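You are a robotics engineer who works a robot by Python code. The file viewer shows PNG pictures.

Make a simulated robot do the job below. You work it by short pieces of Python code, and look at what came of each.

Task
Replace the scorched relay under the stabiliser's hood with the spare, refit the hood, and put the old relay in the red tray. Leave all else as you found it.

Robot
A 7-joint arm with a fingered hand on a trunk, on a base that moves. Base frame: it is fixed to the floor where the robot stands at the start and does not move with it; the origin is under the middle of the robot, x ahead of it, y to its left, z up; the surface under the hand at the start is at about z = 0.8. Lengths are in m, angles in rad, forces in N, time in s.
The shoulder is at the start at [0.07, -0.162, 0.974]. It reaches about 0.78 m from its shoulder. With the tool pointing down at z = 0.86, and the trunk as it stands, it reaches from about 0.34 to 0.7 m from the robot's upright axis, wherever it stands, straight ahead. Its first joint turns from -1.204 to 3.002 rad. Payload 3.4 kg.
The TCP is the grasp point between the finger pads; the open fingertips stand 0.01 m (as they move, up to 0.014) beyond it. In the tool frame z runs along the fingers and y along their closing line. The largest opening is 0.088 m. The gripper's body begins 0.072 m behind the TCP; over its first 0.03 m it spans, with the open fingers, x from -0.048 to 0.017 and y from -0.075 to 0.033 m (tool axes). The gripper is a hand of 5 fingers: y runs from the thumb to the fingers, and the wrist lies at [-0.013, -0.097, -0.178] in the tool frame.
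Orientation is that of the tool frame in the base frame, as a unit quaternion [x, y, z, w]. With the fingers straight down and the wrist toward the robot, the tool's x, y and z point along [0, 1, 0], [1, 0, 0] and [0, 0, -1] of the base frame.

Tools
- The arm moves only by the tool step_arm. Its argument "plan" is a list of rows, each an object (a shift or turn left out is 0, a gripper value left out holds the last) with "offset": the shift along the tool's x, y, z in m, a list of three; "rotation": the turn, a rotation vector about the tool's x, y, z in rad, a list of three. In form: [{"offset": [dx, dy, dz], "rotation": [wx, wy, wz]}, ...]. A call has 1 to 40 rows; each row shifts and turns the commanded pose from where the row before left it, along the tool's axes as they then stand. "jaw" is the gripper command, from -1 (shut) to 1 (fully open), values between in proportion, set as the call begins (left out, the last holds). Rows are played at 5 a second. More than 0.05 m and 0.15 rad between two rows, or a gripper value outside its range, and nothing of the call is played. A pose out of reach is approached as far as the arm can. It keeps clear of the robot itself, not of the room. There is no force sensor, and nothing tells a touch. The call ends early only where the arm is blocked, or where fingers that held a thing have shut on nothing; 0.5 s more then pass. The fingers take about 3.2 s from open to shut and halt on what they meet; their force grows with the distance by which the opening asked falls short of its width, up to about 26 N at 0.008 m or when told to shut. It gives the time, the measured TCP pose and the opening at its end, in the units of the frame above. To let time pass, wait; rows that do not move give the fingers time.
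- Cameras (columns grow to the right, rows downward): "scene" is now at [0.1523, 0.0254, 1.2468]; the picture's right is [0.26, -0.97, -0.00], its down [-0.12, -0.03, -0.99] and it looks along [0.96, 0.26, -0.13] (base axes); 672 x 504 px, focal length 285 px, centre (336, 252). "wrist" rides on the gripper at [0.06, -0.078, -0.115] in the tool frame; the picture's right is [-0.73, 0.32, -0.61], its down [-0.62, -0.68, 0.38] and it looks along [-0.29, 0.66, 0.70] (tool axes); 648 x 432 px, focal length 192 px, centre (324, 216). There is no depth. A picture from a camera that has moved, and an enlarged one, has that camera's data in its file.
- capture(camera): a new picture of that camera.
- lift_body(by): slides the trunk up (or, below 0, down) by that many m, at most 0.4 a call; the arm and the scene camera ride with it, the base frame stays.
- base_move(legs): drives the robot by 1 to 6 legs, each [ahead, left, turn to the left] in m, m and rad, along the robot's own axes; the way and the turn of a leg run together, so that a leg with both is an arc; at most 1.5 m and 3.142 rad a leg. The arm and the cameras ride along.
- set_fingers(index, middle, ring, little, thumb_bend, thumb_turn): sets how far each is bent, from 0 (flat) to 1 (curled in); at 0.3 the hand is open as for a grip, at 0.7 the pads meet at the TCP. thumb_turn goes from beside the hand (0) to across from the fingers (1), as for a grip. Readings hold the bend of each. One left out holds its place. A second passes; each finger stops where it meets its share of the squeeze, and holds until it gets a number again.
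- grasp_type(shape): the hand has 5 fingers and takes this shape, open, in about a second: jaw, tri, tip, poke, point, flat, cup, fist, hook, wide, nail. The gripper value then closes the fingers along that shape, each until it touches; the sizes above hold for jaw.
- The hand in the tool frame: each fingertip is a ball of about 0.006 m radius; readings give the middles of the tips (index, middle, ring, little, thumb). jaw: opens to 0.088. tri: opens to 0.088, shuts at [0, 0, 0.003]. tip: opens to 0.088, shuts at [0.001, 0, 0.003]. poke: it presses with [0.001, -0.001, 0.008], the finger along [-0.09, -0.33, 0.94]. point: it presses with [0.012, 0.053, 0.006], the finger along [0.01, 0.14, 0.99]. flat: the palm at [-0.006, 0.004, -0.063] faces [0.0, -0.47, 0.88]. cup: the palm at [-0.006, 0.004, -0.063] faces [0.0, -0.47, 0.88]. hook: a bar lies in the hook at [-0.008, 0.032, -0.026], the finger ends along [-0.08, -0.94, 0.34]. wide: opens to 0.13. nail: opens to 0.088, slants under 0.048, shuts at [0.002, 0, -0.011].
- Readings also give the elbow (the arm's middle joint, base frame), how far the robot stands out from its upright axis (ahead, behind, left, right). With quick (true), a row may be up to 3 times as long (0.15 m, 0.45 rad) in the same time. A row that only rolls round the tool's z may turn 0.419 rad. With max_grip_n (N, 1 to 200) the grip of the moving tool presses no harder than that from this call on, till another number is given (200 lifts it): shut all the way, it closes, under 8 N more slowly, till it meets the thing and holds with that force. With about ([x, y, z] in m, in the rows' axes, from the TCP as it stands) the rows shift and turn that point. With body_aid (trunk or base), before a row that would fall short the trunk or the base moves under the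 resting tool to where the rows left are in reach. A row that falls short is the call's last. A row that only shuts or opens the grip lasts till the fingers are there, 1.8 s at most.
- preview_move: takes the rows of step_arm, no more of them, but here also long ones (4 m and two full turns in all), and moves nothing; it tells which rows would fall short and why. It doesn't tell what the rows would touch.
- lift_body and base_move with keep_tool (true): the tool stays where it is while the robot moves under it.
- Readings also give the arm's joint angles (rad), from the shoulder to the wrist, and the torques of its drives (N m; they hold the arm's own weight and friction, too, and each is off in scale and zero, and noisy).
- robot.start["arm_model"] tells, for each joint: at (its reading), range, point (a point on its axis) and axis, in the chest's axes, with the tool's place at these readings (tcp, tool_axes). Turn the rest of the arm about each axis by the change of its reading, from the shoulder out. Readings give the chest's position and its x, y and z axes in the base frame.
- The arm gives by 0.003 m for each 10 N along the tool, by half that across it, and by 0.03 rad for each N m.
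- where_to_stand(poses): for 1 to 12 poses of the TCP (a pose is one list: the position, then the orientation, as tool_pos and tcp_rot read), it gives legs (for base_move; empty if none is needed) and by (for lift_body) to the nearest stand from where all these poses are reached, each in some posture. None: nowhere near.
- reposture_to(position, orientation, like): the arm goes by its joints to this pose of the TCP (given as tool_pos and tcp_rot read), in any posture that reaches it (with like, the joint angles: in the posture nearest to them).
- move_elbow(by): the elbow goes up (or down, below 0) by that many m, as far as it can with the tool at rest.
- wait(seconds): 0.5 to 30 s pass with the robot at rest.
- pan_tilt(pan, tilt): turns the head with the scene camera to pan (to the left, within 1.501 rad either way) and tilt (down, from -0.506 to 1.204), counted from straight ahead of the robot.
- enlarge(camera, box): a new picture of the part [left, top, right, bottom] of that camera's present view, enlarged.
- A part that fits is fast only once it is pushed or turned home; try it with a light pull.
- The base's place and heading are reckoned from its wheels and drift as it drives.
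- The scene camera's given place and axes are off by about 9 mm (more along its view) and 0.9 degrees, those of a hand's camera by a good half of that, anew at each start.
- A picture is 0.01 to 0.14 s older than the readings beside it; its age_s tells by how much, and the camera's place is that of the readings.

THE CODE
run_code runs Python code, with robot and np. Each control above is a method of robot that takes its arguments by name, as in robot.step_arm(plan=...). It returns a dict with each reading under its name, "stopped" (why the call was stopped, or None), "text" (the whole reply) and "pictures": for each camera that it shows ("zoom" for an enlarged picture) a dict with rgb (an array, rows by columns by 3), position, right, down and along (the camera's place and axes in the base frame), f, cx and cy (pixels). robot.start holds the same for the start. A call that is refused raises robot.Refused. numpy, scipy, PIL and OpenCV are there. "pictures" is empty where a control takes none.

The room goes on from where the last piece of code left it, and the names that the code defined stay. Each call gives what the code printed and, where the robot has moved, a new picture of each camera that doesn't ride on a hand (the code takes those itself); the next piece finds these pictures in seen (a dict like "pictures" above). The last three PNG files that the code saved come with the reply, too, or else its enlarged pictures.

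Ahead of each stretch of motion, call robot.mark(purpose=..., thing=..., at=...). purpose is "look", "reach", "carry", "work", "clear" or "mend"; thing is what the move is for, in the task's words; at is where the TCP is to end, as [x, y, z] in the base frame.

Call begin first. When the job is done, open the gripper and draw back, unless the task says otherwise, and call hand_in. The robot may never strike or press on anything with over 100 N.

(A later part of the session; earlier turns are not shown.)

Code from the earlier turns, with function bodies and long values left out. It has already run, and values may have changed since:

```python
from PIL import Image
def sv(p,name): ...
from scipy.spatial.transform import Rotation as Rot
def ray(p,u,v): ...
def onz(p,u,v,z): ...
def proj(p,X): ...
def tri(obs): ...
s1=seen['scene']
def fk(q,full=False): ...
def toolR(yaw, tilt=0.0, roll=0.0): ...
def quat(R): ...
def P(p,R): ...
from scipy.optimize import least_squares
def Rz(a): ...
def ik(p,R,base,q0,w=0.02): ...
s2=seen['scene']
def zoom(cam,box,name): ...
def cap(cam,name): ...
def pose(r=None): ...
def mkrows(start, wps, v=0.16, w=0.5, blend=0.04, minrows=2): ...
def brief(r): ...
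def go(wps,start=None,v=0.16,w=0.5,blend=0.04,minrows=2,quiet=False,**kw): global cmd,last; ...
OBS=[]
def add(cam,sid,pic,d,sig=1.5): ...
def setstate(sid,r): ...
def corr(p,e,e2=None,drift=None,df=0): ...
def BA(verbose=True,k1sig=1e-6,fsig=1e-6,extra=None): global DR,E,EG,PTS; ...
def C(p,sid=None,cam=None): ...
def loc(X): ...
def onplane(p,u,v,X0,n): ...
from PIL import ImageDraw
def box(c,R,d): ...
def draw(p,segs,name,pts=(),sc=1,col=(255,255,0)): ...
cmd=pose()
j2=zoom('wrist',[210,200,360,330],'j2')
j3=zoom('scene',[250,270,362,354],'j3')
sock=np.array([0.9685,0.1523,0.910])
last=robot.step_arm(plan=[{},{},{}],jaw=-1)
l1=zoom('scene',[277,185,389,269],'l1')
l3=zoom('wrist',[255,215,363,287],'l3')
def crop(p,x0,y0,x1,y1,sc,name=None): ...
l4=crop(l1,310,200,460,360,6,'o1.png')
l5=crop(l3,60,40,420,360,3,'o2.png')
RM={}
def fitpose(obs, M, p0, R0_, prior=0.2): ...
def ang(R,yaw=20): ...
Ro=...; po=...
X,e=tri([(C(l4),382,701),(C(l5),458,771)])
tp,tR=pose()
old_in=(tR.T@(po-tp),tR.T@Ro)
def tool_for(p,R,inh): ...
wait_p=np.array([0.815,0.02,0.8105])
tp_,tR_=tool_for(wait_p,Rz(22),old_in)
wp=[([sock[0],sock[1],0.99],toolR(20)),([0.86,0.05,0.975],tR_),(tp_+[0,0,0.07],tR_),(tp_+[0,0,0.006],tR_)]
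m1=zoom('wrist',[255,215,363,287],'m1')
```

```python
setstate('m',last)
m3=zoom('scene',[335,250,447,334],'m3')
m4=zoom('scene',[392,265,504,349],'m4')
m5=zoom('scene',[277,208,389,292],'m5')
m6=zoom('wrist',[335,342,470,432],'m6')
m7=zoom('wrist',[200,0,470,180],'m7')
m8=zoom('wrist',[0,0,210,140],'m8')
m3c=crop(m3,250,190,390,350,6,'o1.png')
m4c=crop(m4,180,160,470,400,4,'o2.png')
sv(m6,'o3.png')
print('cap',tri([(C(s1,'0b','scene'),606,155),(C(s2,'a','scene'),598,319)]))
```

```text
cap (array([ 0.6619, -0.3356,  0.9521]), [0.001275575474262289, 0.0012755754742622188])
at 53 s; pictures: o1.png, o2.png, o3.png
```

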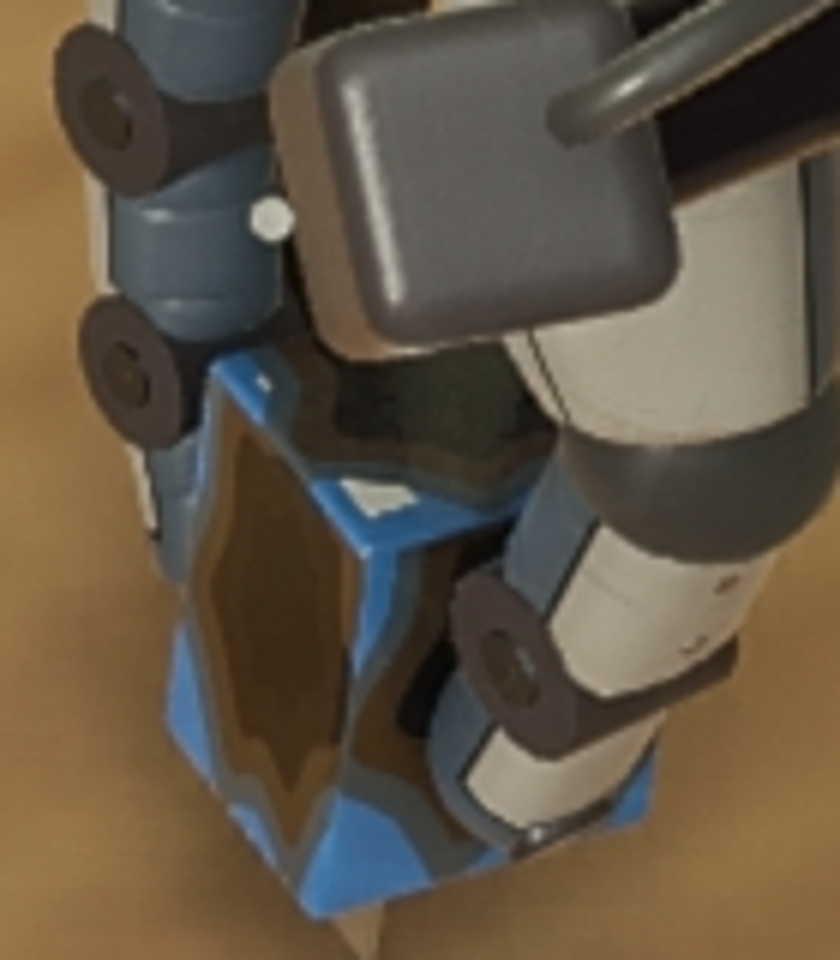

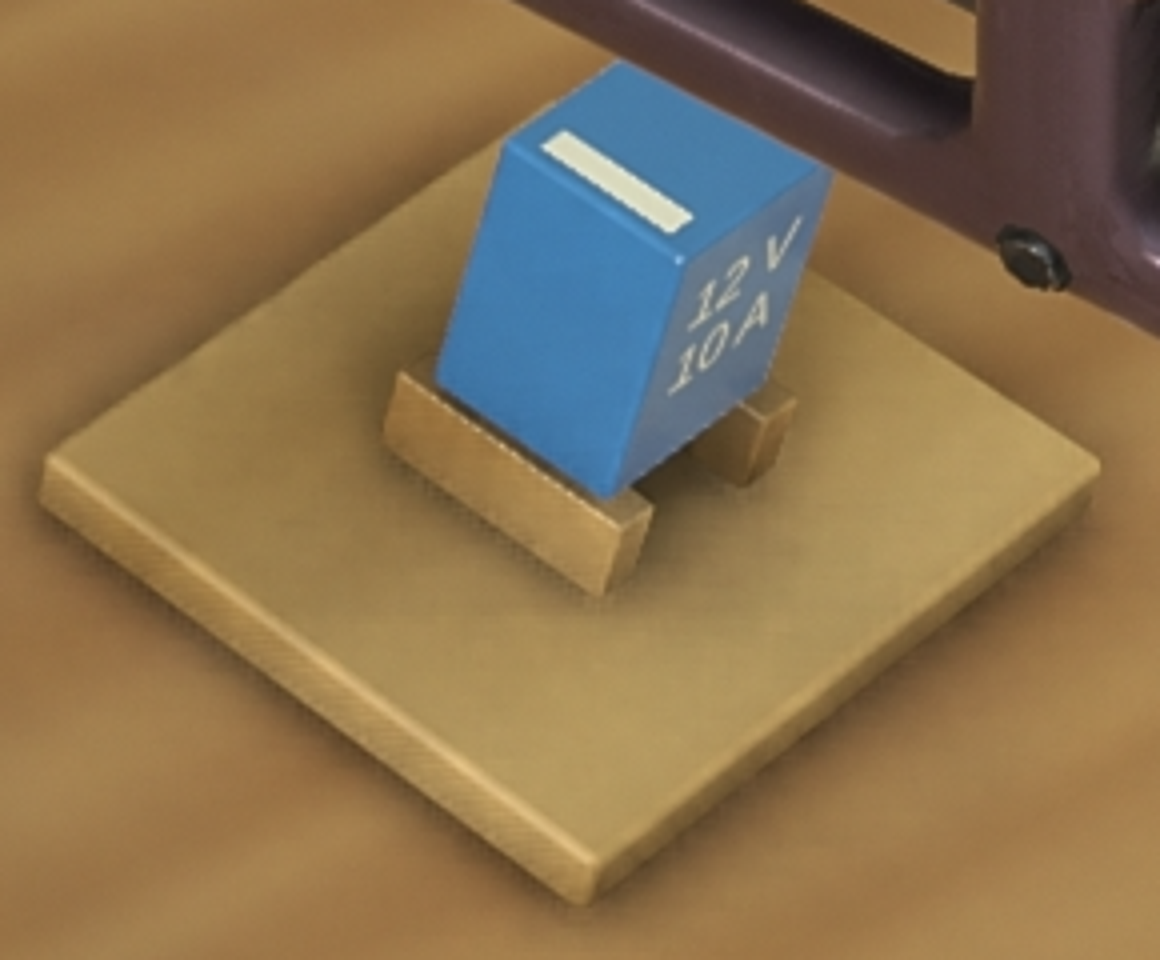

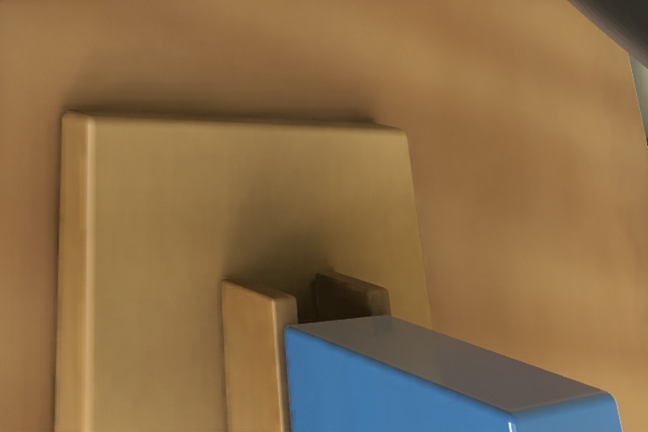

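View /workdir/runs/start0/m7.png

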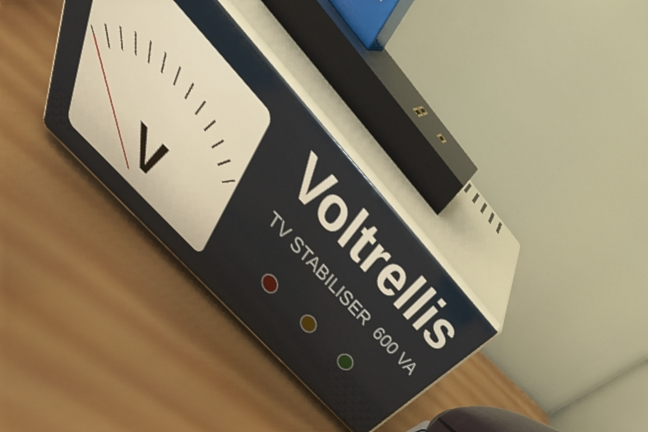

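View /workdir/runs/start0/m8.png

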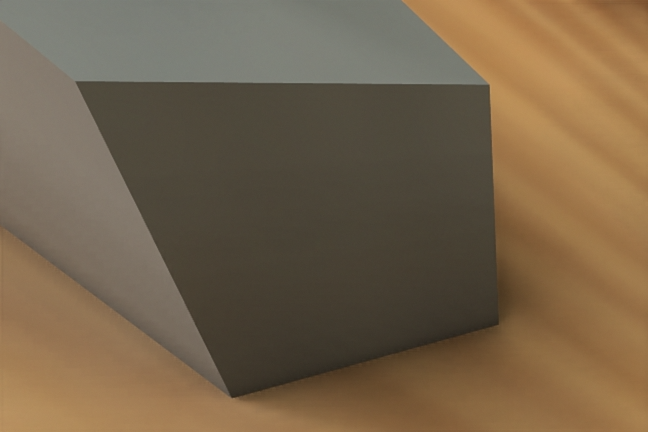

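View /workdir/runs/start0/m5.png

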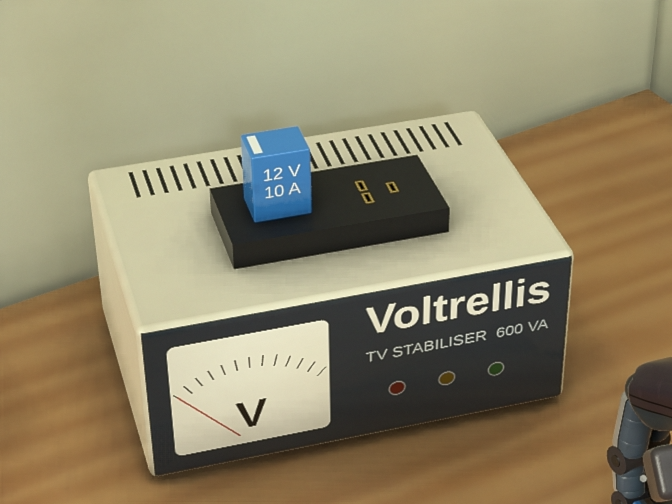

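```python
OBS[:]=[o for o in OBS if not (o[3]=='kFTL' and o[0]=='scene')]
add('scene','m',m4c,dict(sTF=(682,262),sTL=(505,143),sTR=(832,169),sBF=(609,498),sBL=(437,382),dF=(595,866),dL=(48,459),dR=(1100,464)),5)
add('wrist','m',m6,dict(sTL=(512,415),sTB=(613,394),sBL=(286,326),dL=(92,117,4)),2.5)
add('wrist','m',m7,dict(lampR=(270,283.5),lampY=(308.5,323.5),lampG=(345.5,361.5),nTip=(92,25),nBase=(129,169),pTR=(497,333),pBL=(44,122,2.5),kFBR=(439,215),kBTR=(478,169)))
add('scene','m',m5,dict(lampR=(397,388),lampY=(446.5,378.5),lampG=(496,369),nTip=(173.5,396),nBase=(240,435.5),pTR=(572.5,256),pTL=(141,334),kFBR=(448.5,231.5),kBTR=(419,155),kBTL=(209.5,188.5),kFBL=(234,268.5),kFTR=(449.5,207)))
add('wrist','m',m8,dict(qFTR=(76,81),qBTR=(490,85),qBBR=(499,323),qFBR=(232,398)))
add('scene','j',j3,dict(qFTR=(469.5,251),qBTR=(435,154),qFBR=(472,346)))
BA()
for k in PTS:
    if k[0] in 'sdq': print(k,PTS[k])
po,Ro=fitpose([(C(m1,'m'),dict(FTL=(359,203),BTL=(412,57),FBL=(201,277),BBL=(263,149)),1.5),(C(m3c,'m'),dict(FTL=(368,555),BTL=(213,363),FBL=(314,918),FBR=(647,820),BBL=(167,720)),5)],RM,wait_p+[0,0,0.006],Rz(22))
print(po,ang(Ro,22))
tp,tR=pose();old_in=(tR.T@(po-tp),tR.T@Ro);print(old_in)
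```

```text
cost 50.83403399031941 n 355
{'scene': array([ 0.0049,  0.0017, -0.01  , -0.0031, -0.0034,  0.0039, -0.    ,
        0.    ]), 'wrist': array([ 0.0039,  0.0001,  0.0013, -0.0038, -0.0071, -0.0034, -0.    ,
       -0.    ])} [0.004  0.0016 0.0052]
[(('wrist', '0b', 'hFTR'), array([-1.8, -2.1])), (('scene', 'm', 'sTR'), array([ 1.5, -2.1]))]
sTF [ 0.7879 -0.1256  0.8559]
sTL [ 0.8039 -0.1117  0.856 ]
sTR [ 0.8017 -0.1446  0.8579]
sTB [ 0.8215 -0.1322  0.8561]
sBF [ 0.7884 -0.1262  0.8205]
dF [ 0.7483 -0.1174  0.8098]
dL [ 0.8022 -0.073   0.8085]
dR [ 0.8073 -0.185   0.8089]
sBL [ 0.8044 -0.1124  0.8203]
qFTR [0.7379 0.1682 0.8581]
qBTR [0.7907 0.1872 0.8579]
qFBR [0.7382 0.1683 0.8011]
  fit rms 0.50 sd [0.0006 0.0001 0.0009 0.0045 0.0059 0.0076] shift [ 0.0003 -0.0004]
[0.8161 0.019  0.8154] [1.3672 1.2358 4.1018]
(array([-0.0006, -0.0019,  0.0175]), array([[ 0.0493,  0.9988,  0.0064],
       [ 0.9986, -0.0494,  0.0165],
       [ 0.0168,  0.0056, -0.9998]]))
at 53 s; pictures: none, as the robot has not moved
```

```python
wait_p=np.array([0.816,0.019,0.809])
tp_,tR_=tool_for(wait_p,Rz(26),old_in)
def rel(tp_,tR_):
    # command that takes the measured pose to the wanted one
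    tp,tR=pose(); return cmd[0]+(tp_-tp), tR_@tR.T@cmd[1]
robot.mark(purpose='carry',thing='old relay',at=[float(x) for x in tp_])
go([rel(tp_,tR_)],v=0.012,w=0.1)
n1=zoom('wrist',[255,215,363,287],'n1')
n2=zoom('scene',[335,250,447,334],'n2')
n2c=crop(n2,250,210,390,370,6,'o1.png')
```

```text
t 54.3 stopped None p [0.8154 0.021  0.8276] yaw 23.3 z [ 0.0188  0.014  -0.9997] w 0.0112 
 bend [0.63, 0.64, 1.0, 1.0, 0.61, 1.0] q [2.065, 2.149, -2.183, 1.717, 1.002, -0.805, 0.459] tq [-0.45, -5.98, 5.21, 1.37, -0.1, 0.51, -0.01] 
 tips [[0.0074, 0.0128, 0.0044], [-0.0077, 0.0125, 0.0037], [-0.021, -0.0042, -0.0549], [-0.0306, -0.0047, -0.0583], [-0.0006, -0.0151, 0.0019]] elbow [0.5192, -0.1831, 1.0508] chest [0.1671, 0.072, 1.1348]
 err [-0.0009  0.0009  0.0004] [-0.0026 -0.0021  0.0006]
at 54 s; pictures: scene, n1.png, n2.png, o1.png
```

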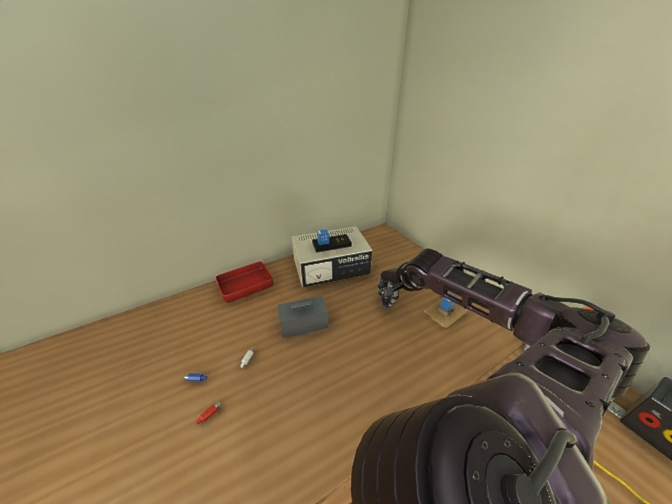

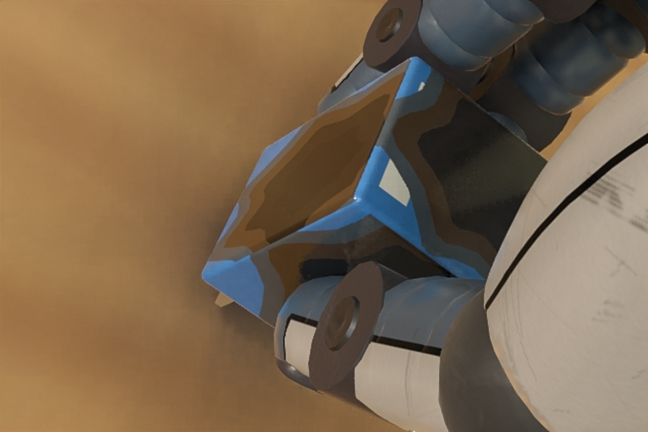

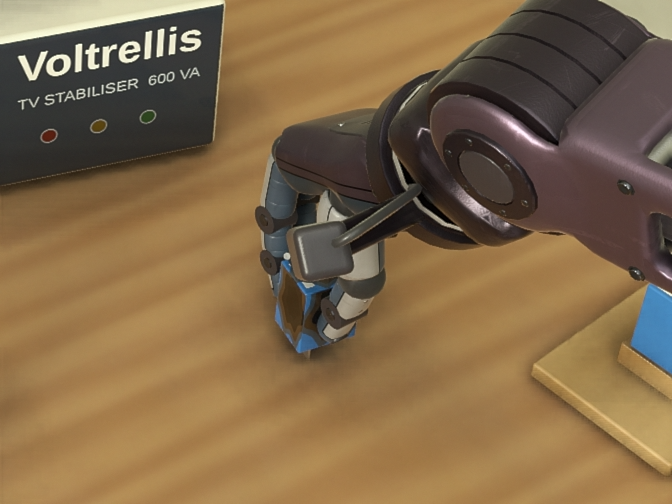

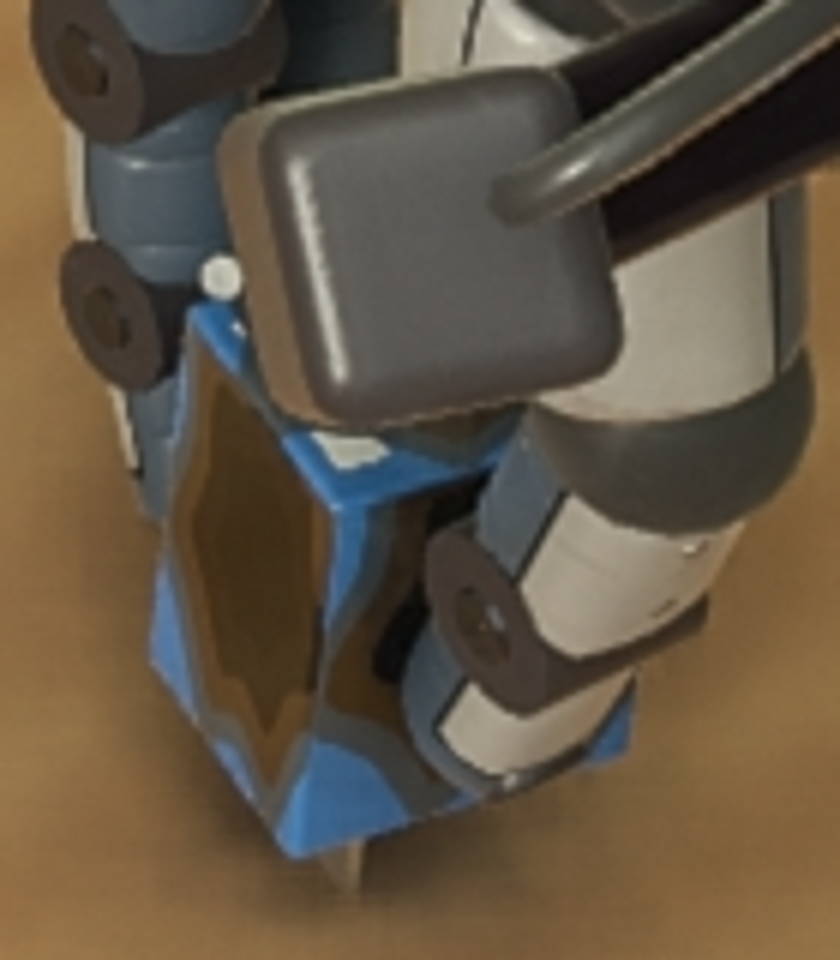

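```python
go([(cmd[0]-[0,0,0.0015],cmd[1])],v=0.01,minrows=1)
if last['joint torques'][1]>-5.7:
    robot.mark(purpose='clear',thing='old relay',at=[float(x) for x in cmd[0]])
    last=robot.step_arm(plan=[{}],jaw=0.1); brief(last)
n3=zoom('wrist',[240,190,420,310],'n3')
n4=zoom('scene',[335,250,447,334],'n4')
```

```text
t 54.8 stopped None p [0.8165 0.0203 0.8262] yaw 23.3 z [ 0.0188  0.014  -0.9997] w 0.0112 
 bend [0.63, 0.64, 1.0, 1.0, 0.61, 1.0] q [2.066, 2.147, -2.189, 1.712, 1.002, -0.801, 0.461] tq [-0.7, -6.66, 4.48, 0.97, -0.01, 0.48, -0.01] 
 tips [[0.0074, 0.0128, 0.0044], [-0.0077, 0.0125, 0.0037], [-0.021, -0.0042, -0.0549], [-0.0306, -0.0047, -0.0583], [-0.0006, -0.0151, 0.0019]] elbow [0.5142, -0.1791, 1.0525] chest [0.167, 0.072, 1.1348]
 err [0.0002 0.0002 0.0005] [-0.0026 -0.0021  0.0006]
at 55 s; pictures: scene, n3.png, n4.png
```

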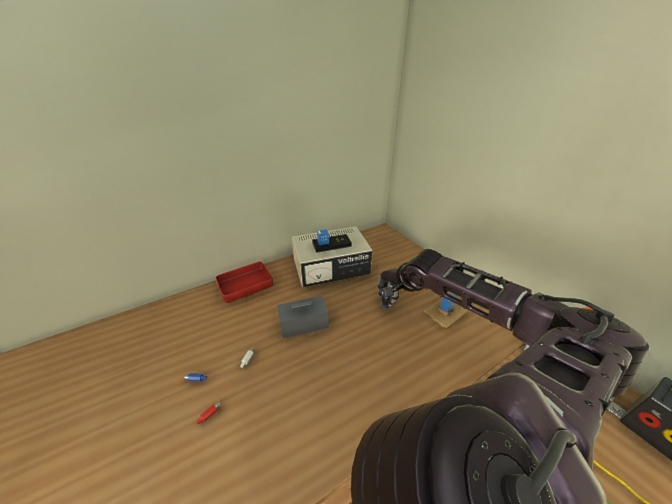

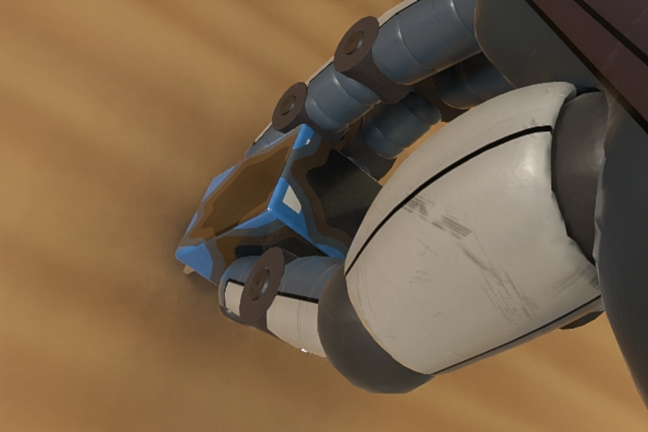

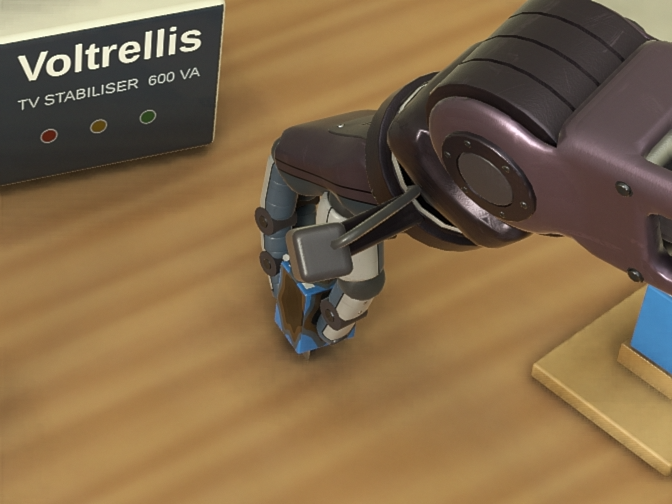

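```python
po,Ro=fitpose([(C(n1),dict(FTL=(358.5,201),BTL=(413,57),FBL=(201.5,276),BBL=(264,149)),1.5),(C(n2c,'m'),dict(FTL=(337,508),BTL=(192,309),FBL=(292,859),FBR=(628,756),BBL=(149,660)),5)],RM,wait_p,Rz(26))
print(po,ang(Ro,26))
q=C(n2c,'m');off=np.array([292,859])-proj(q,po+Ro@RM['FBL'])
for L in (0.006,0.007,0.008,0.009,0.01):
    X=po+Ro@np.array([-0.008,0.007,-L]);print(L,proj(q,X)+off,proj(C(n1),X))
X=onplane(q,355-off[0],898-off[1],po+Ro@[0,0.007,0],Ro[:,1]);print(Ro.T@(X-po))
X=onplane(C(n1),217.5,305.5,po+Ro@[0,0.007,0],Ro[:,1]);print(Ro.T@(X-po))
import cv2
def shift(pa,pb,x0,y0,x1,y1):
    A=cv2.cvtColor(np.array(pa['rgb']).astype(np.uint8),cv2.COLOR_RGB2GRAY).astype(np.float32);B=cv2.cvtColor(np.array(pb['rgb']).astype(np.uint8),cv2.COLOR_RGB2GRAY).astype(np.float32)
    T=A[y0:y1,x0:x1];m=cv2.matchTemplate(B,T,cv2.TM_CCOEFF_NORMED);_,_,_,(u,v)=cv2.minMaxLoc(m)
    W=np.array([[1,0,u],[0,1,v]],np.float32);c,W=cv2.findTransformECC(T,B,W,cv2.MOTION_TRANSLATION,(3,100,1e-5),None,1)
    return np.array([W[0,2]-x0,W[1,2]-y0,c])
print(shift(m3,n2,280,290,340,345),shift(n2,n4,280,300,340,352),shift(n2,n4,20,30,200,150))
```

```text
fit rms 0.47 sd [0.0006 0.0002 0.0009 0.0045 0.006  0.0076] shift [ 0.0008 -0.0003]
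[0.8161 0.0202 0.8097] [-0.1045 -0.0885 -0.6448]
0.006 [346.0407 869.8672] [225.8376 297.033 ]
0.007 [344.7366 879.4011] [222.2365 298.6675]
0.008 [343.4345 888.92  ] [218.6668 300.2878]
0.009 [342.1344 898.424 ] [215.1281 301.894 ]
0.01 [340.8363 907.9131] [211.6201 303.4863]
[-0.0095  0.007  -0.0075]
[-0.009   0.007  -0.0076]
[-4.2073 11.2417  0.8997] [-0.4847  1.01    0.9894] [-0.0141  0.0839  0.9989]
at 55 s; pictures: none, as the robot has not moved
```

```python
robot.mark(purpose='clear',thing='old relay',at=[float(x) for x in cmd[0]])
last=robot.step_arm(plan=[{}],jaw=0.15); brief(last)
n3=zoom('wrist',[240,190,420,310],'n3')
n4=zoom('scene',[335,250,447,334],'n4')
```

```text
t 56.3 stopped None p [0.8165 0.0204 0.8259] yaw 23.3 z [ 0.0188  0.014  -0.9997] w 0.0518 
 bend [0.47, 0.47, 0.96, 0.97, 0.46, 1.0] q [2.066, 2.147, -2.19, 1.712, 1.002, -0.799, 0.461] tq [-0.91, -6.38, 5.29, 1.13, -0.05, 0.5, -0.02] 
 tips [[0.0066, 0.0312, 0.0031], [-0.0082, 0.0308, 0.003], [-0.0215, -0.006, -0.0482], [-0.0309, -0.0052, -0.0531], [0.0004, -0.0323, 0.0026]] elbow [0.5142, -0.1791, 1.0525] chest [0.167, 0.072, 1.1348]
at 56 s; pictures: scene, n3.png, n4.png
```

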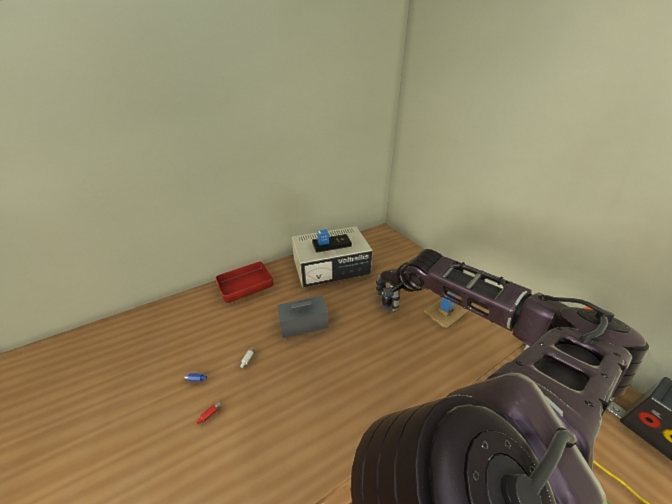

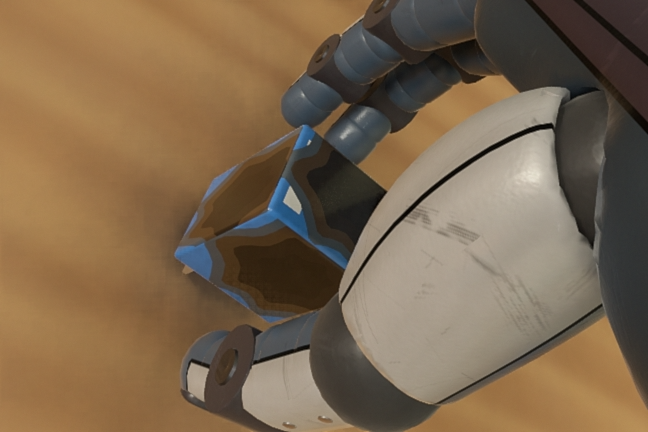

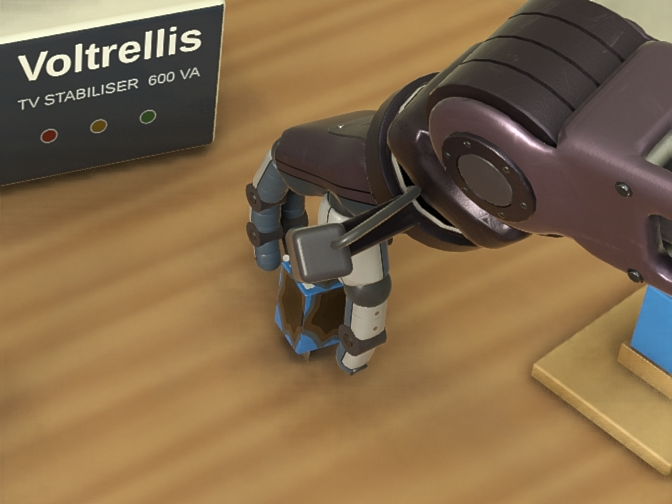

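```python
old_wait=(cmd,pose())
spare=np.array([0.8047,-0.1289,0.820])
robot.mark(purpose='reach',thing='spare relay',at=[0.8047,-0.1289,0.837])
wp=[([cmd[0][0],cmd[0][1],0.9],toolR(23.3)),([spare[0],spare[1],0.9],toolR(40.7)),([spare[0],spare[1],0.875],toolR(40.7))]
t=robot.preview_move(plan=mkrows(cmd,wp,0.13,0.5,0.03))['text'];print(t)
if t.startswith('every'):
    go(wp,v=0.13,blend=0.03)
    p1=zoom('wrist',[215,205,365,305],'p1')
    p2=zoom('scene',[392,255,504,339],'p2')
```

```text
every row is in reach
fingertips at the last pose, as now bent (base frame): [[0.823, -0.104, 0.872], [0.833, -0.115, 0.872], [0.813, -0.149, 0.923], [0.82, -0.156, 0.928], [0.78, -0.15, 0.872]]
t 59.2 stopped None p [ 0.8038 -0.1302  0.876 ] yaw 40.6 z [ 0.0036 -0.0017 -1.    ] w 0.0518 
 bend [0.47, 0.47, 0.95, 0.96, 0.46, 1.0] q [2.012, 2.316, -1.784, 1.365, 1.628, -1.086, -0.653] tq [-4.64, -6.41, 4.78, 1.78, 0.24, 0.51, -0.01] 
 tips [[0.0066, 0.0312, 0.0031], [-0.0082, 0.0308, 0.003], [-0.0206, -0.006, -0.0454], [-0.0312, -0.0069, -0.0517], [0.0004, -0.0323, 0.0026]] elbow [0.4717, -0.2106, 1.0488] chest [0.1669, 0.0715, 1.1346]
 err [-0.0009 -0.0013  0.001 ] [-0.0017 -0.0036 -0.0024]
at 59 s; pictures: scene, p1.png, p2.png
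```

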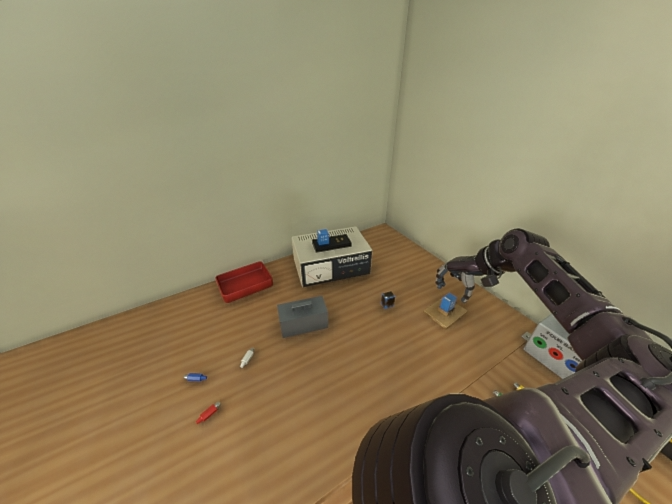

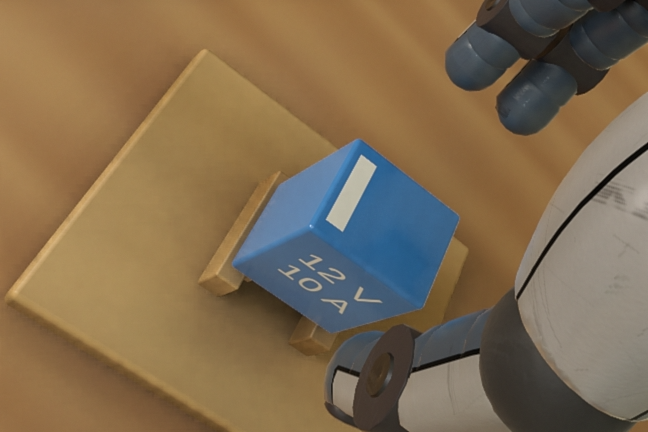

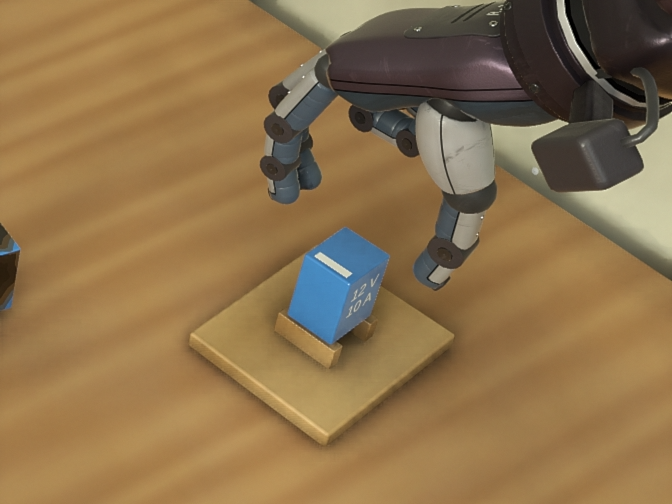

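```python
ps,Rs_=fitpose([(C(p1),dict(FTL=(311,227),BTL=(358,139),BTR=(460,217),FTR=(423,309),FBL=(232,265),FBR=(331,335)),1.5),(C(p2),dict(FTL=(350,283),BTL=(305,254),FTR=(389,257),BTR=(345,227),FBL=(332,343),BBL=(288,313)),1.5)],RM,spare,Rz(40.7))
print(ps,ang(Rs_,40.7))
ys=40.7+ang(Rs_,40.7)[2]
tgt=np.array([ps[0],ps[1],0.839])+Rz(ys)@[0.0008,-0.0003,0]
print(tgt)
if np.linalg.norm(ps-spare)<0.004:
    go([(tgt+[0.0004,0.0006,0],toolR(ys))],v=0.04,jaw=-0.05)
    p3=zoom('wrist',[240,190,420,310],'p3')
    p4=zoom('scene',[392,255,504,339],'p4')
```

```text
fit rms 0.52 sd [0.0006 0.0002 0.0009 0.0072 0.0081 0.0081] shift [0.0007 0.0003]
[ 0.804  -0.1283  0.8213] [-0.0178  0.2136 -0.2917]
[ 0.8048 -0.128   0.839 ]
t 60.9 stopped None p [ 0.8043 -0.1269  0.8391] yaw 40.6 z [ 0.0036 -0.0017 -1.    ] w 0.0405 
 bend [0.51, 0.51, 0.95, 0.96, 0.51, 1.0] q [2.079, 2.325, -1.892, 1.325, 1.62, -1.019, -0.702] tq [-3.81, -6.35, 4.55, 1.78, 0.33, 0.49, -0.08] 
 tips [[0.0071, 0.0269, 0.0025], [-0.0078, 0.0268, 0.0031], [-0.0206, -0.006, -0.0454], [-0.0308, -0.0074, -0.0513], [0.0002, -0.0278, 0.0038]] elbow [0.4744, -0.2061, 1.0316] chest [0.1669, 0.0716, 1.1346]
 err [-0.0009  0.0005  0.0001] [-0.0017 -0.0036  0.0027]
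at 61 s; pictures: scene, p3.png, p4.png
```

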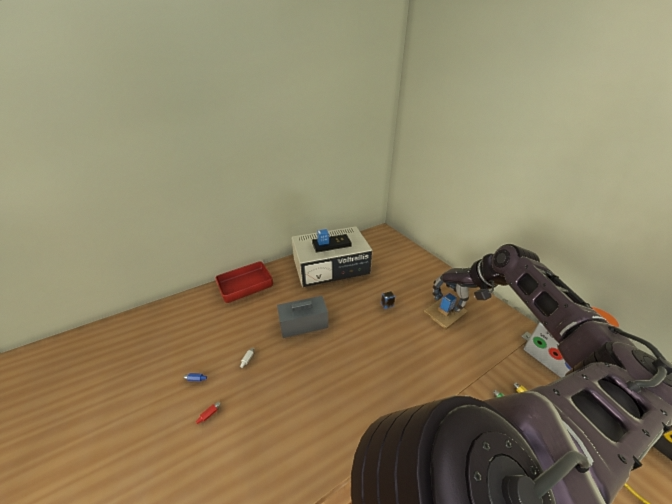

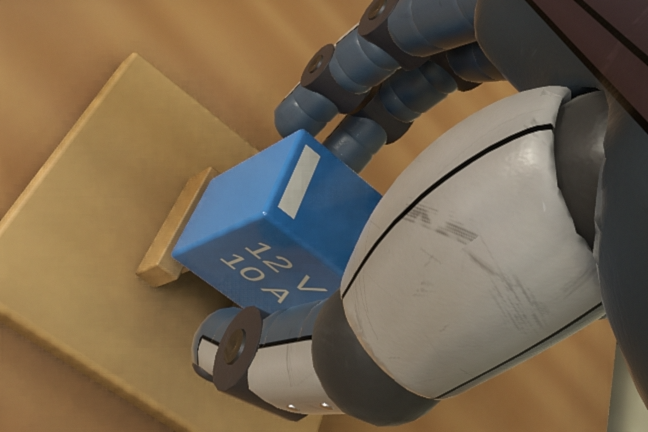

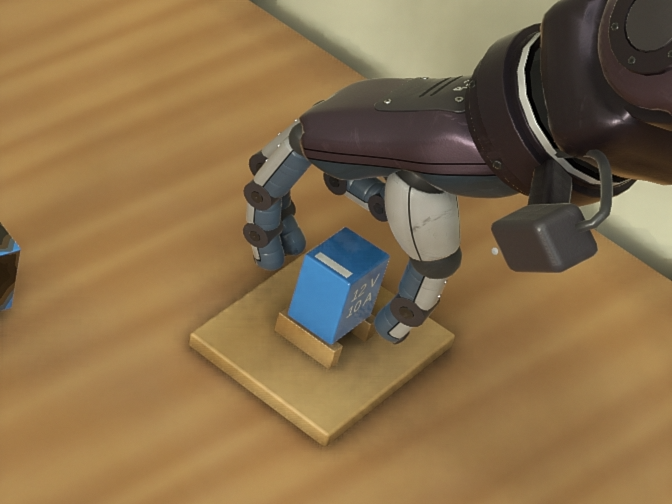

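```python
last=robot.step_arm(plan=[{},{},{}],jaw=-1); brief(last)
q1=zoom('wrist',[240,190,420,310],'q1')
q2=zoom('scene',[392,255,504,339],'q2')
```

```text
t 63.0 stopped None p [ 0.8048 -0.127   0.839 ] yaw 40.6 z [ 0.0036 -0.0017 -1.    ] w 0.0144 
 bend [0.62, 0.62, 0.99, 1.0, 0.62, 1.0] q [2.08, 2.323, -1.892, 1.321, 1.62, -1.019, -0.702] tq [-4.03, -7.04, 4.84, 1.44, 0.35, 0.42, -0.05] 
 tips [[0.0086, 0.014, 0.0034], [-0.007, 0.0145, 0.0028], [-0.0212, -0.0062, -0.0523], [-0.0299, -0.0066, -0.057], [0.0005, -0.0135, 0.0022]] elbow [0.4754, -0.2021, 1.0331] chest [0.1669, 0.0715, 1.1346]
at 63 s; pictures: scene, q1.png, q2.png
```

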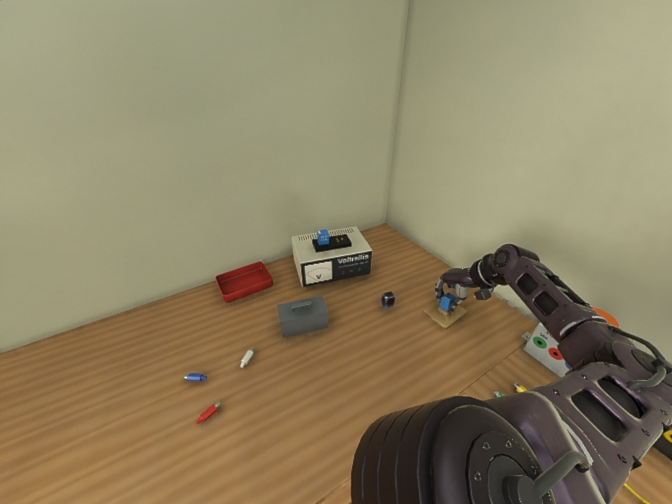

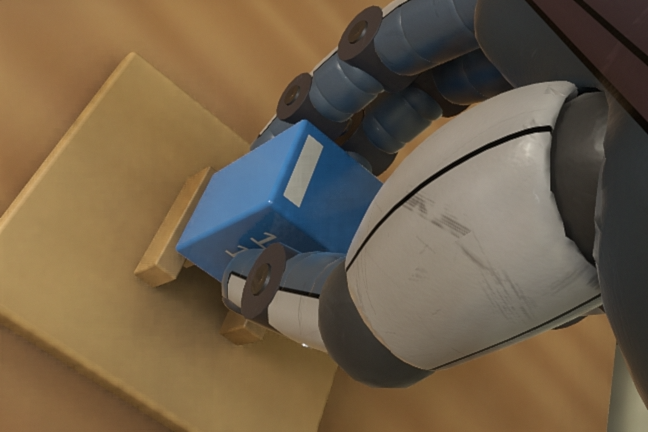

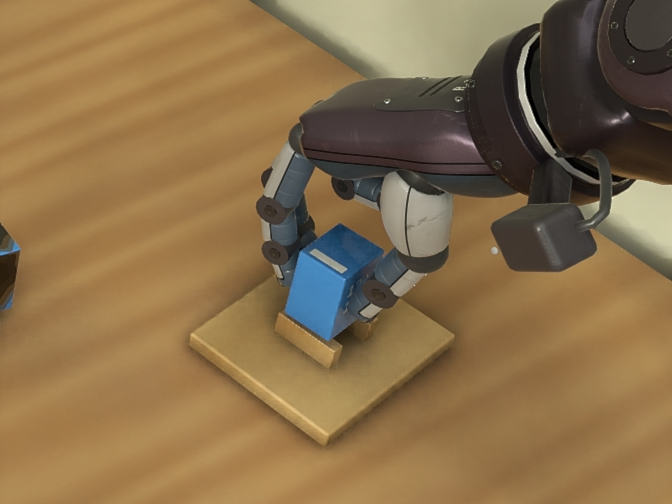

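```python
robot.mark(purpose='carry',thing='spare relay',at=[0.9685,0.1523,0.928])
wp=[([cmd[0][0],cmd[0][1],0.92],cmd[1]),([0.87,0.0,0.985],toolR(30)),([sock[0],sock[1],0.985],toolR(20)),([sock[0],sock[1],0.95],toolR(20))]
t=robot.preview_move(plan=mkrows(cmd,wp,0.12,0.5,0.03))['text'];print(t)
if t.startswith('every'):
    go(wp,v=0.12,blend=0.03)
    r1=zoom('wrist',[215,185,395,305],'r1')
    r2=zoom('scene',[277,185,389,269],'r2')
    r3=zoom('wrist',[255,215,363,287],'r3')
```

```text
every row is in reach
fingertips at the last pose, as now bent (base frame): [[0.979, 0.164, 0.947], [0.985, 0.151, 0.947], [0.97, 0.13, 1.002], [0.972, 0.122, 1.007], [0.955, 0.147, 0.948]]
t 68.2 stopped None p [0.9678 0.1504 0.9498] yaw 20.2 z [-0.0021  0.0039 -1.    ] w 0.0146 
 bend [0.62, 0.63, 1.0, 1.0, 0.63, 1.0] q [1.621, 1.368, -1.67, 0.866, 1.45, -0.909, 0.267] tq [6.75, -0.89, 4.12, -0.16, -0.04, 0.62, -0.07] 
 tips [[0.0065, 0.0148, 0.0027], [-0.0078, 0.0146, 0.0032], [-0.0218, -0.003, -0.0549], [-0.0304, -0.0053, -0.0588], [0.0005, -0.0135, 0.0022]] elbow [0.6413, -0.0063, 1.1336] chest [0.168, 0.0722, 1.1332]
 err [-0.0007 -0.0019 -0.0002] [0.0039 0.0021 0.0036]
at 68 s; pictures: scene, r1.png, r2.png, r3.png
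```

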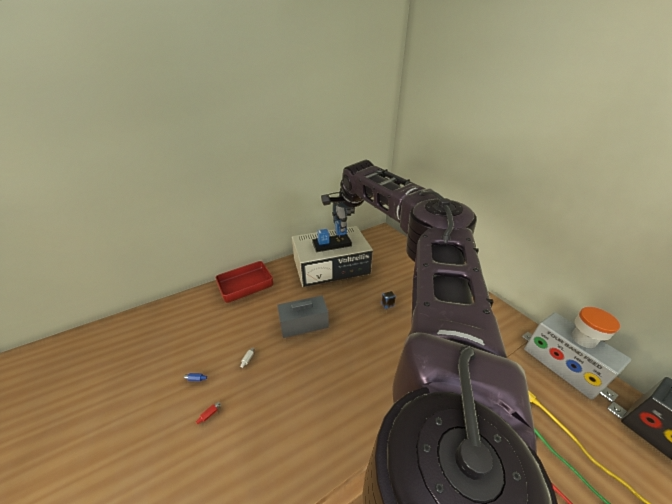

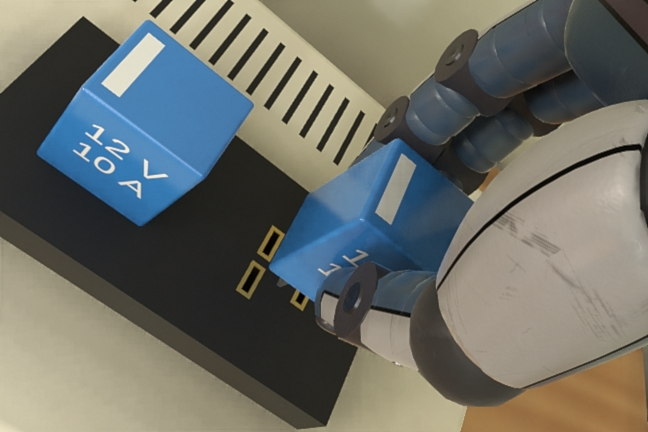

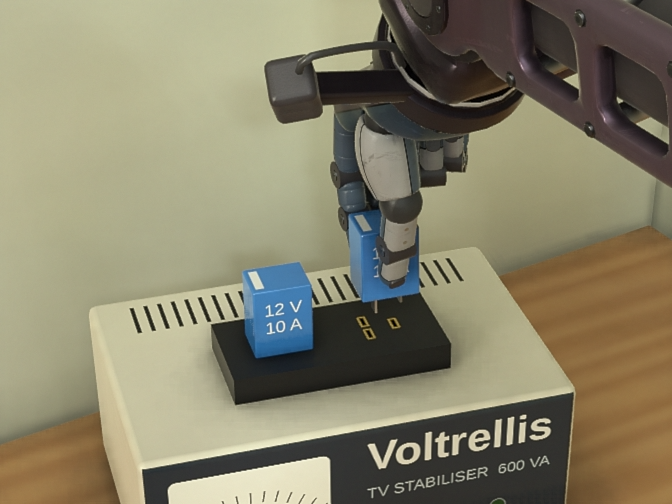

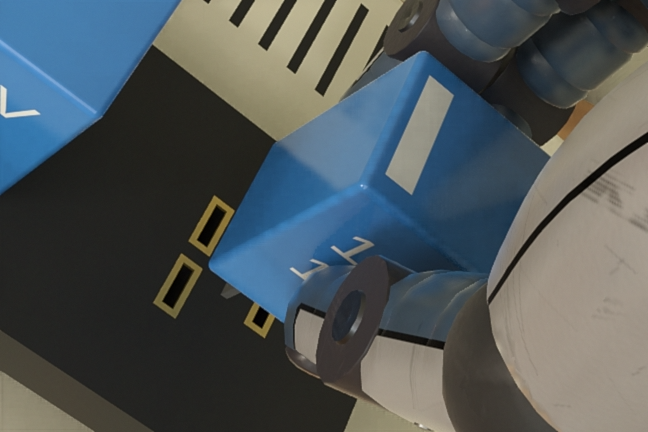

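```python
from scipy.ndimage import map_coordinates, gaussian_filter
def edgepts(p,segs,rng=5,step=4,thr=4):
    # segs: (A,B,offset_m,centre) ; returns samples (seg index, t, measured pixel)
    im=np.array(p['rgb']).astype(float);im=np.stack([gaussian_filter(im[...,k],0.7) for k in range(3)],-1);out=[]
    for i,sg in enumerate(segs):
        a,b,n=segline(p,sg);L=np.linalg.norm(b-a)
        for t in np.linspace(0.1,0.9,max(2,int(L/step))):
            c=a+(b-a)*t;ss=np.arange(-rng-1,rng+1.01,0.25);xy=c[None]+ss[:,None]*n[None]
            if xy.min()<2 or xy[:,0].max()>im.shape[1]-3 or xy[:,1].max()>im.shape[0]-3: continue
            v=np.stack([map_coordinates(im[...,k],[xy[:,1]-0.5,xy[:,0]-0.5],order=1) for k in range(3)],-1)
            gm=np.linalg.norm(v[8:]-v[:-8],axis=1)/2;s2=ss[4:-4]
            j=np.argmax(gm*np.exp(-0.5*(s2/(rng*0.8))**2))
            while j>0 and gm[j-1]>gm[j]: j-=1
            while j<len(gm)-1 and gm[j+1]>gm[j]: j+=1
            if gm[j]<thr or j==0 or j==len(gm)-1: continue
            lo,hi=max(0,j-4),min(len(gm),j+5);w=np.maximum(gm[lo:hi]-gm[j]*0.7,0)
            out.append((i,t,c+n*(w@s2[lo:hi]/w.sum())))
    return out
def segline(p,sg):
    A,B,off,cen=sg;a,b=proj(p,A),proj(p,B);d=(b-a)/np.linalg.norm(b-a);n=np.array([-d[1],d[0]])
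    if off:
        if n@(a-proj(p,cen))<0: n=-n
        # exact tangent of the rounded edge
        N=np.cross(A-p['position'],B-p['position']);N/=np.linalg.norm(N)
        if N@(A-cen)<0: N=-N
        a,b=proj(p,A+N*off),proj(p,B+N*off)
    return a,b,n
def relay_segs(p,R,D,which):
    ha,hb,H,r,sa,sb0,sb1=D;cen=p+R@[0,0,H/2];out=[]
    def V(k): return p+R@np.array([(-1 if k[0]=='F' else 1)*(ha-r),(1 if k[2]=='L' else -1)*(hb-r),H-r if k[1]=='T' else r])
    for w in which:
        if w=='stripe':
            c=[p+R@np.array([i*sa,j,H+0.0001]) for i,j in((-1,sb0),(1,sb0),(1,sb1),(-1,sb1))];out+=[(c[i],c[(i+1)%4],0,None) for i in range(4)]
        else:
            A,B=V(w[0]),V(w[1]);t1=w[2] if len(w)>2 else 1;out.append((A,A+(B-A)*t1,r,cen))
    return out
def block_segs(p,R,K,which):
    ha,hb,H,sa,sb,fa,fb=K;out=[]
    def V(k): return p+R@np.array([(-1 if k[0]=='F' else 1)*ha,0.025+(1 if k[2]=='L' else -1)*hb,0 if k[1]=='T' else -H])
    for w in which:
        if w[0] in(0,1,2):
            c0=[(-sa,sb),(sa,sb),(0,-sb)][w[0]]
            c=[p+R@np.array([c0[0]+i*fa,c0[1]+j*fb,0.0001]) for i,j in((-1,-1),(-1,1),(1,1),(1,-1))] # front,left,back,right
            out+=[(c[i],c[(i+1)%4],0,None) for i in w[1]]
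        else:
            A,B=V(w[0]),V(w[1]);t1=w[2] if len(w)>2 else 1;out.append((A,A+(B-A)*t1,0,None))
    return out
def edgefit(model,x0,sig,rngs=(6,4,2.5,2),show=None):
    x=np.array(x0,float)
    for rng in rngs:
        M=model(x);S=[edgepts(p,sg,rng) for p,sg in M]
        def f(x):
            res=[]
            for (p,sg),s in zip(model(x),S):
                ln=[segline(p,g_) for g_ in sg];res+=[(uv-ln[i][0])@ln[i][2] for i,t,uv in s]
            return np.r_[np.array(res)/0.7,(x-x0)/sig]
        s=least_squares(f,x,x_scale=sig,loss='cauchy',f_scale=1.5);x=s.x
    n=len(s.fun)-len(x);print('  n',n,'median px %.2f'%(np.median(np.abs(s.fun[:n]))*0.7),'outl',int((np.abs(s.fun[:n])>2).sum()))
    if show:
        for k,((p,sg),nm) in enumerate(zip(model(x),show)):
            if not nm: continue
            sc=2;im=Image.fromarray(np.array(p['rgb']).astype(np.uint8));im=im.resize((im.width*sc,im.height*sc),Image.BICUBIC);d=ImageDraw.Draw(im)
            for g_ in sg: a,b,_=segline(p,g_);d.line([tuple(a*sc),tuple(b*sc)],fill=(255,255,0))
            for i,t,uv in S[k]: d.point(tuple(uv*sc),fill=(255,0,0));d.point(tuple(uv*sc+1),fill=(255,0,0))
            im.save(nm)
    return x,np.sqrt(np.diag(np.linalg.pinv(s.jac.T@s.jac)))
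S0=np.array([0.968,0.152,0.9103]);RS=Rz(20)
SM={('g'+k):v+[0,0.05,0] for k,v in RM.items()}
for k in RM: SM['k'+k]=np.array([(-1 if k[0]=='F' else 1)*0.0245,0.025+(1 if k[2]=='L' else -1)*0.0525,0 if k[1]=='T' else -0.014])
SM.update(s0=np.array([-0.0054,0.007,0]),s1=np.array([0.0054,0.007,0]),s2=np.array([0,-0.007,0]))
def reg(p,d):
    def f(e): return np.concatenate([(proj(corr(p,e),S0+RS@SM[k])-np.array(uv)) for k,uv in d.items()]+[e/np.array([.002]*3+[.004]*3)])
    s=least_squares(f,np.zeros(6),x_scale='jac');print('  reg',s.x,'rms %.2f'%np.sqrt(np.mean(s.fun**2)));return s.x
ew=reg(C(r1),dict(gBTL=(148,20),gBTR=(254,103),gFTR=(201,178),gFTL=(83,87),gFBL=(37,154),gFBR=(140,226),kBTL=(83,16),kFTR=(326,426),kFBR=(297,429),s0=(251,279.5),s1=(272,243.5)))
es=reg(C(r2),dict(gBTL=(244,270),gBTR=(299.5,263),gFTR=(312,286),gFBL=(255,358.5),gFBR=(313,350),kBTL=(211,324.5),kFTR=(451,343),kFBL=(235,404.5),kFBR=(450.5,368),s0=(369.5,334),s1=(363,322.5),s2=(394,323.5)))
ej=reg(C(j2),dict(gBTL=(178,36),gBTR=(264,99),gFTR=(221,161),gFTL=(125,95),gFBL=(94,137),gFBR=(177,193),kBTL=(134,22),kFTL=(6,148),kFBL=(0,161),kFTR=(328,350.5),kFBR=(307,353)))
pn,Rn=fitpose([(corr(C(r3),ew),dict(FTL=(364,186),BTL=(423,50),FBL=(208,266),BBL=(276,142)),1.5),(corr(C(r2),es),dict(FTL=(359.5,236),BTL=(349,214),FBL=(362,303),FBR=(419,293)),1.2)],RM,S0+[0,0,0.022],RS)
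print(RS.T@(pn-S0),ang(Rn))
D0=np.array([0.011,0.014,0.036,0.001,0.0085,0.0075,0.0115]);K0=np.array([0.0245,0.0525,0.014,0.0054,0.007,0.00435,0.002])
GW=['stripe',('BTL','BTR'),('BTR','FTR'),('FTR','FBR'),('FBR','FBL'),('FBL','FTL'),('FTL','BTL')]
GS=['stripe',('BTL','BTR'),('BTR','FTR'),('FTR','FBR'),('FBR','FBL'),('FBL','BBL'),('BBL','BTL')]
NW=['stripe',('BTL','BBL'),('BBL','FBL'),('FBL','FBR',0.5),('BTL','BTR',0.7)]
NS=['stripe',('BTL','BBL'),('BBL','FBL'),('FBL','FBR'),('FBR','FTR',0.7),('BTL','BTR',0.5)]
def mv(p,R,x): return p+RS@x[:3],RS@Rot.from_rotvec(x[3:6]).as_matrix()@RS.T@R
def model(x):
    D=x[24:31];K=x[31:38];pg=S0+RS@([0,0.05,0]+x[38:41]);p,R=mv(pn,Rn,x[:6])
    cw=lambda q:corr(C(q),x[6:12]);cs=corr(C(r2),x[12:18]);cj=corr(C(j2),x[18:24])
    return [(cw(r1),relay_segs(pg,RS,D,GW)+block_segs(S0,RS,K,[('BTL','FTL',0.6),('BTL','BTR',0.12),('FBR','FBL',0.85),('FTR','FTL',0.85),('FTR','BTR',0.3),('FTR','FBR')])),
            (cw(r3),relay_segs(p,R,D,NW)+block_segs(S0,RS,K,[(0,[0,1,2,3]),(1,[0,1,2,3]),(2,[0])])),
            (cs,relay_segs(pg,RS,D,GS)+relay_segs(p,R,D,NS)+block_segs(S0,RS,K,[('BTL','BBL'),('BBL','FBL'),('FBL','FBR'),('FBR','FTR'),('FTR','BTR'),('BTL','BTR',0.15)])),
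            (cj,relay_segs(pg,RS,D,GW)+block_segs(S0,RS,K,[('BTL','FTL'),('BTL','BTR',0.12),('FBR','FBL'),('FTR','FTL'),('FTR','BTR',0.4),('FTR','FBR')]))]
x0=np.r_[np.zeros(6),ew,es,ej,D0,K0,0,0,0];cs_=[.002]*3+[.003]*3
sig=np.r_[[.003]*3,[.05]*3,cs_,cs_,cs_,[1e-5,1e-5,3e-4,3e-4,1e-3,1e-3,1e-3],[5e-4]*7,[3e-4]*3]
x,sd=edgefit(model,x0,sig,show=['o1.png','o2.png','o3.png'])
p_,R_=mv(pn,Rn,x[:6]);print(RS.T@(p_-S0),ang(R_),sd[:6]);print(x[6:12],x[12:18],x[24:31]*1000,x[31:38]*1000,x[38:]*1000)
```

```text
reg [ 0.0009  0.0008 -0.0019  0.0015 -0.0041 -0.0012] rms 0.66
  reg [-0.0002  0.0001 -0.0001  0.0001  0.0002 -0.0018] rms 0.55
  reg [ 0.0004  0.0008 -0.0009 -0.0005  0.0014 -0.0014] rms 0.54
  fit rms 0.58 sd [0.0006 0.0002 0.0008 0.0051 0.0065 0.0088] shift [-0.0005  0.    ]
[-0.0002 -0.0021  0.0216] [-0.6598  1.1889 -0.0052]
  n 1397 median px 0.07 outl 1
[-0.001  -0.0023  0.0221] [-1.173   1.4665 -0.8807] [0.0001 0.0001 0.0002 0.0016 0.0022 0.0021]
[ 0.001   0.0007 -0.0032  0.0016 -0.0028 -0.0004] [ 0.0001  0.0004 -0.0055  0.0002  0.     -0.0002] [10.6097 13.9961 36.1143  0.1083  7.8096  7.7693 11.8056] [24.8796 52.917  13.953   5.5285  6.9455  4.4207  2.0947] [-0.2703  0.1775  0.3141]
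at 68 s; pictures: o1.png, o2.png, o3.png
```

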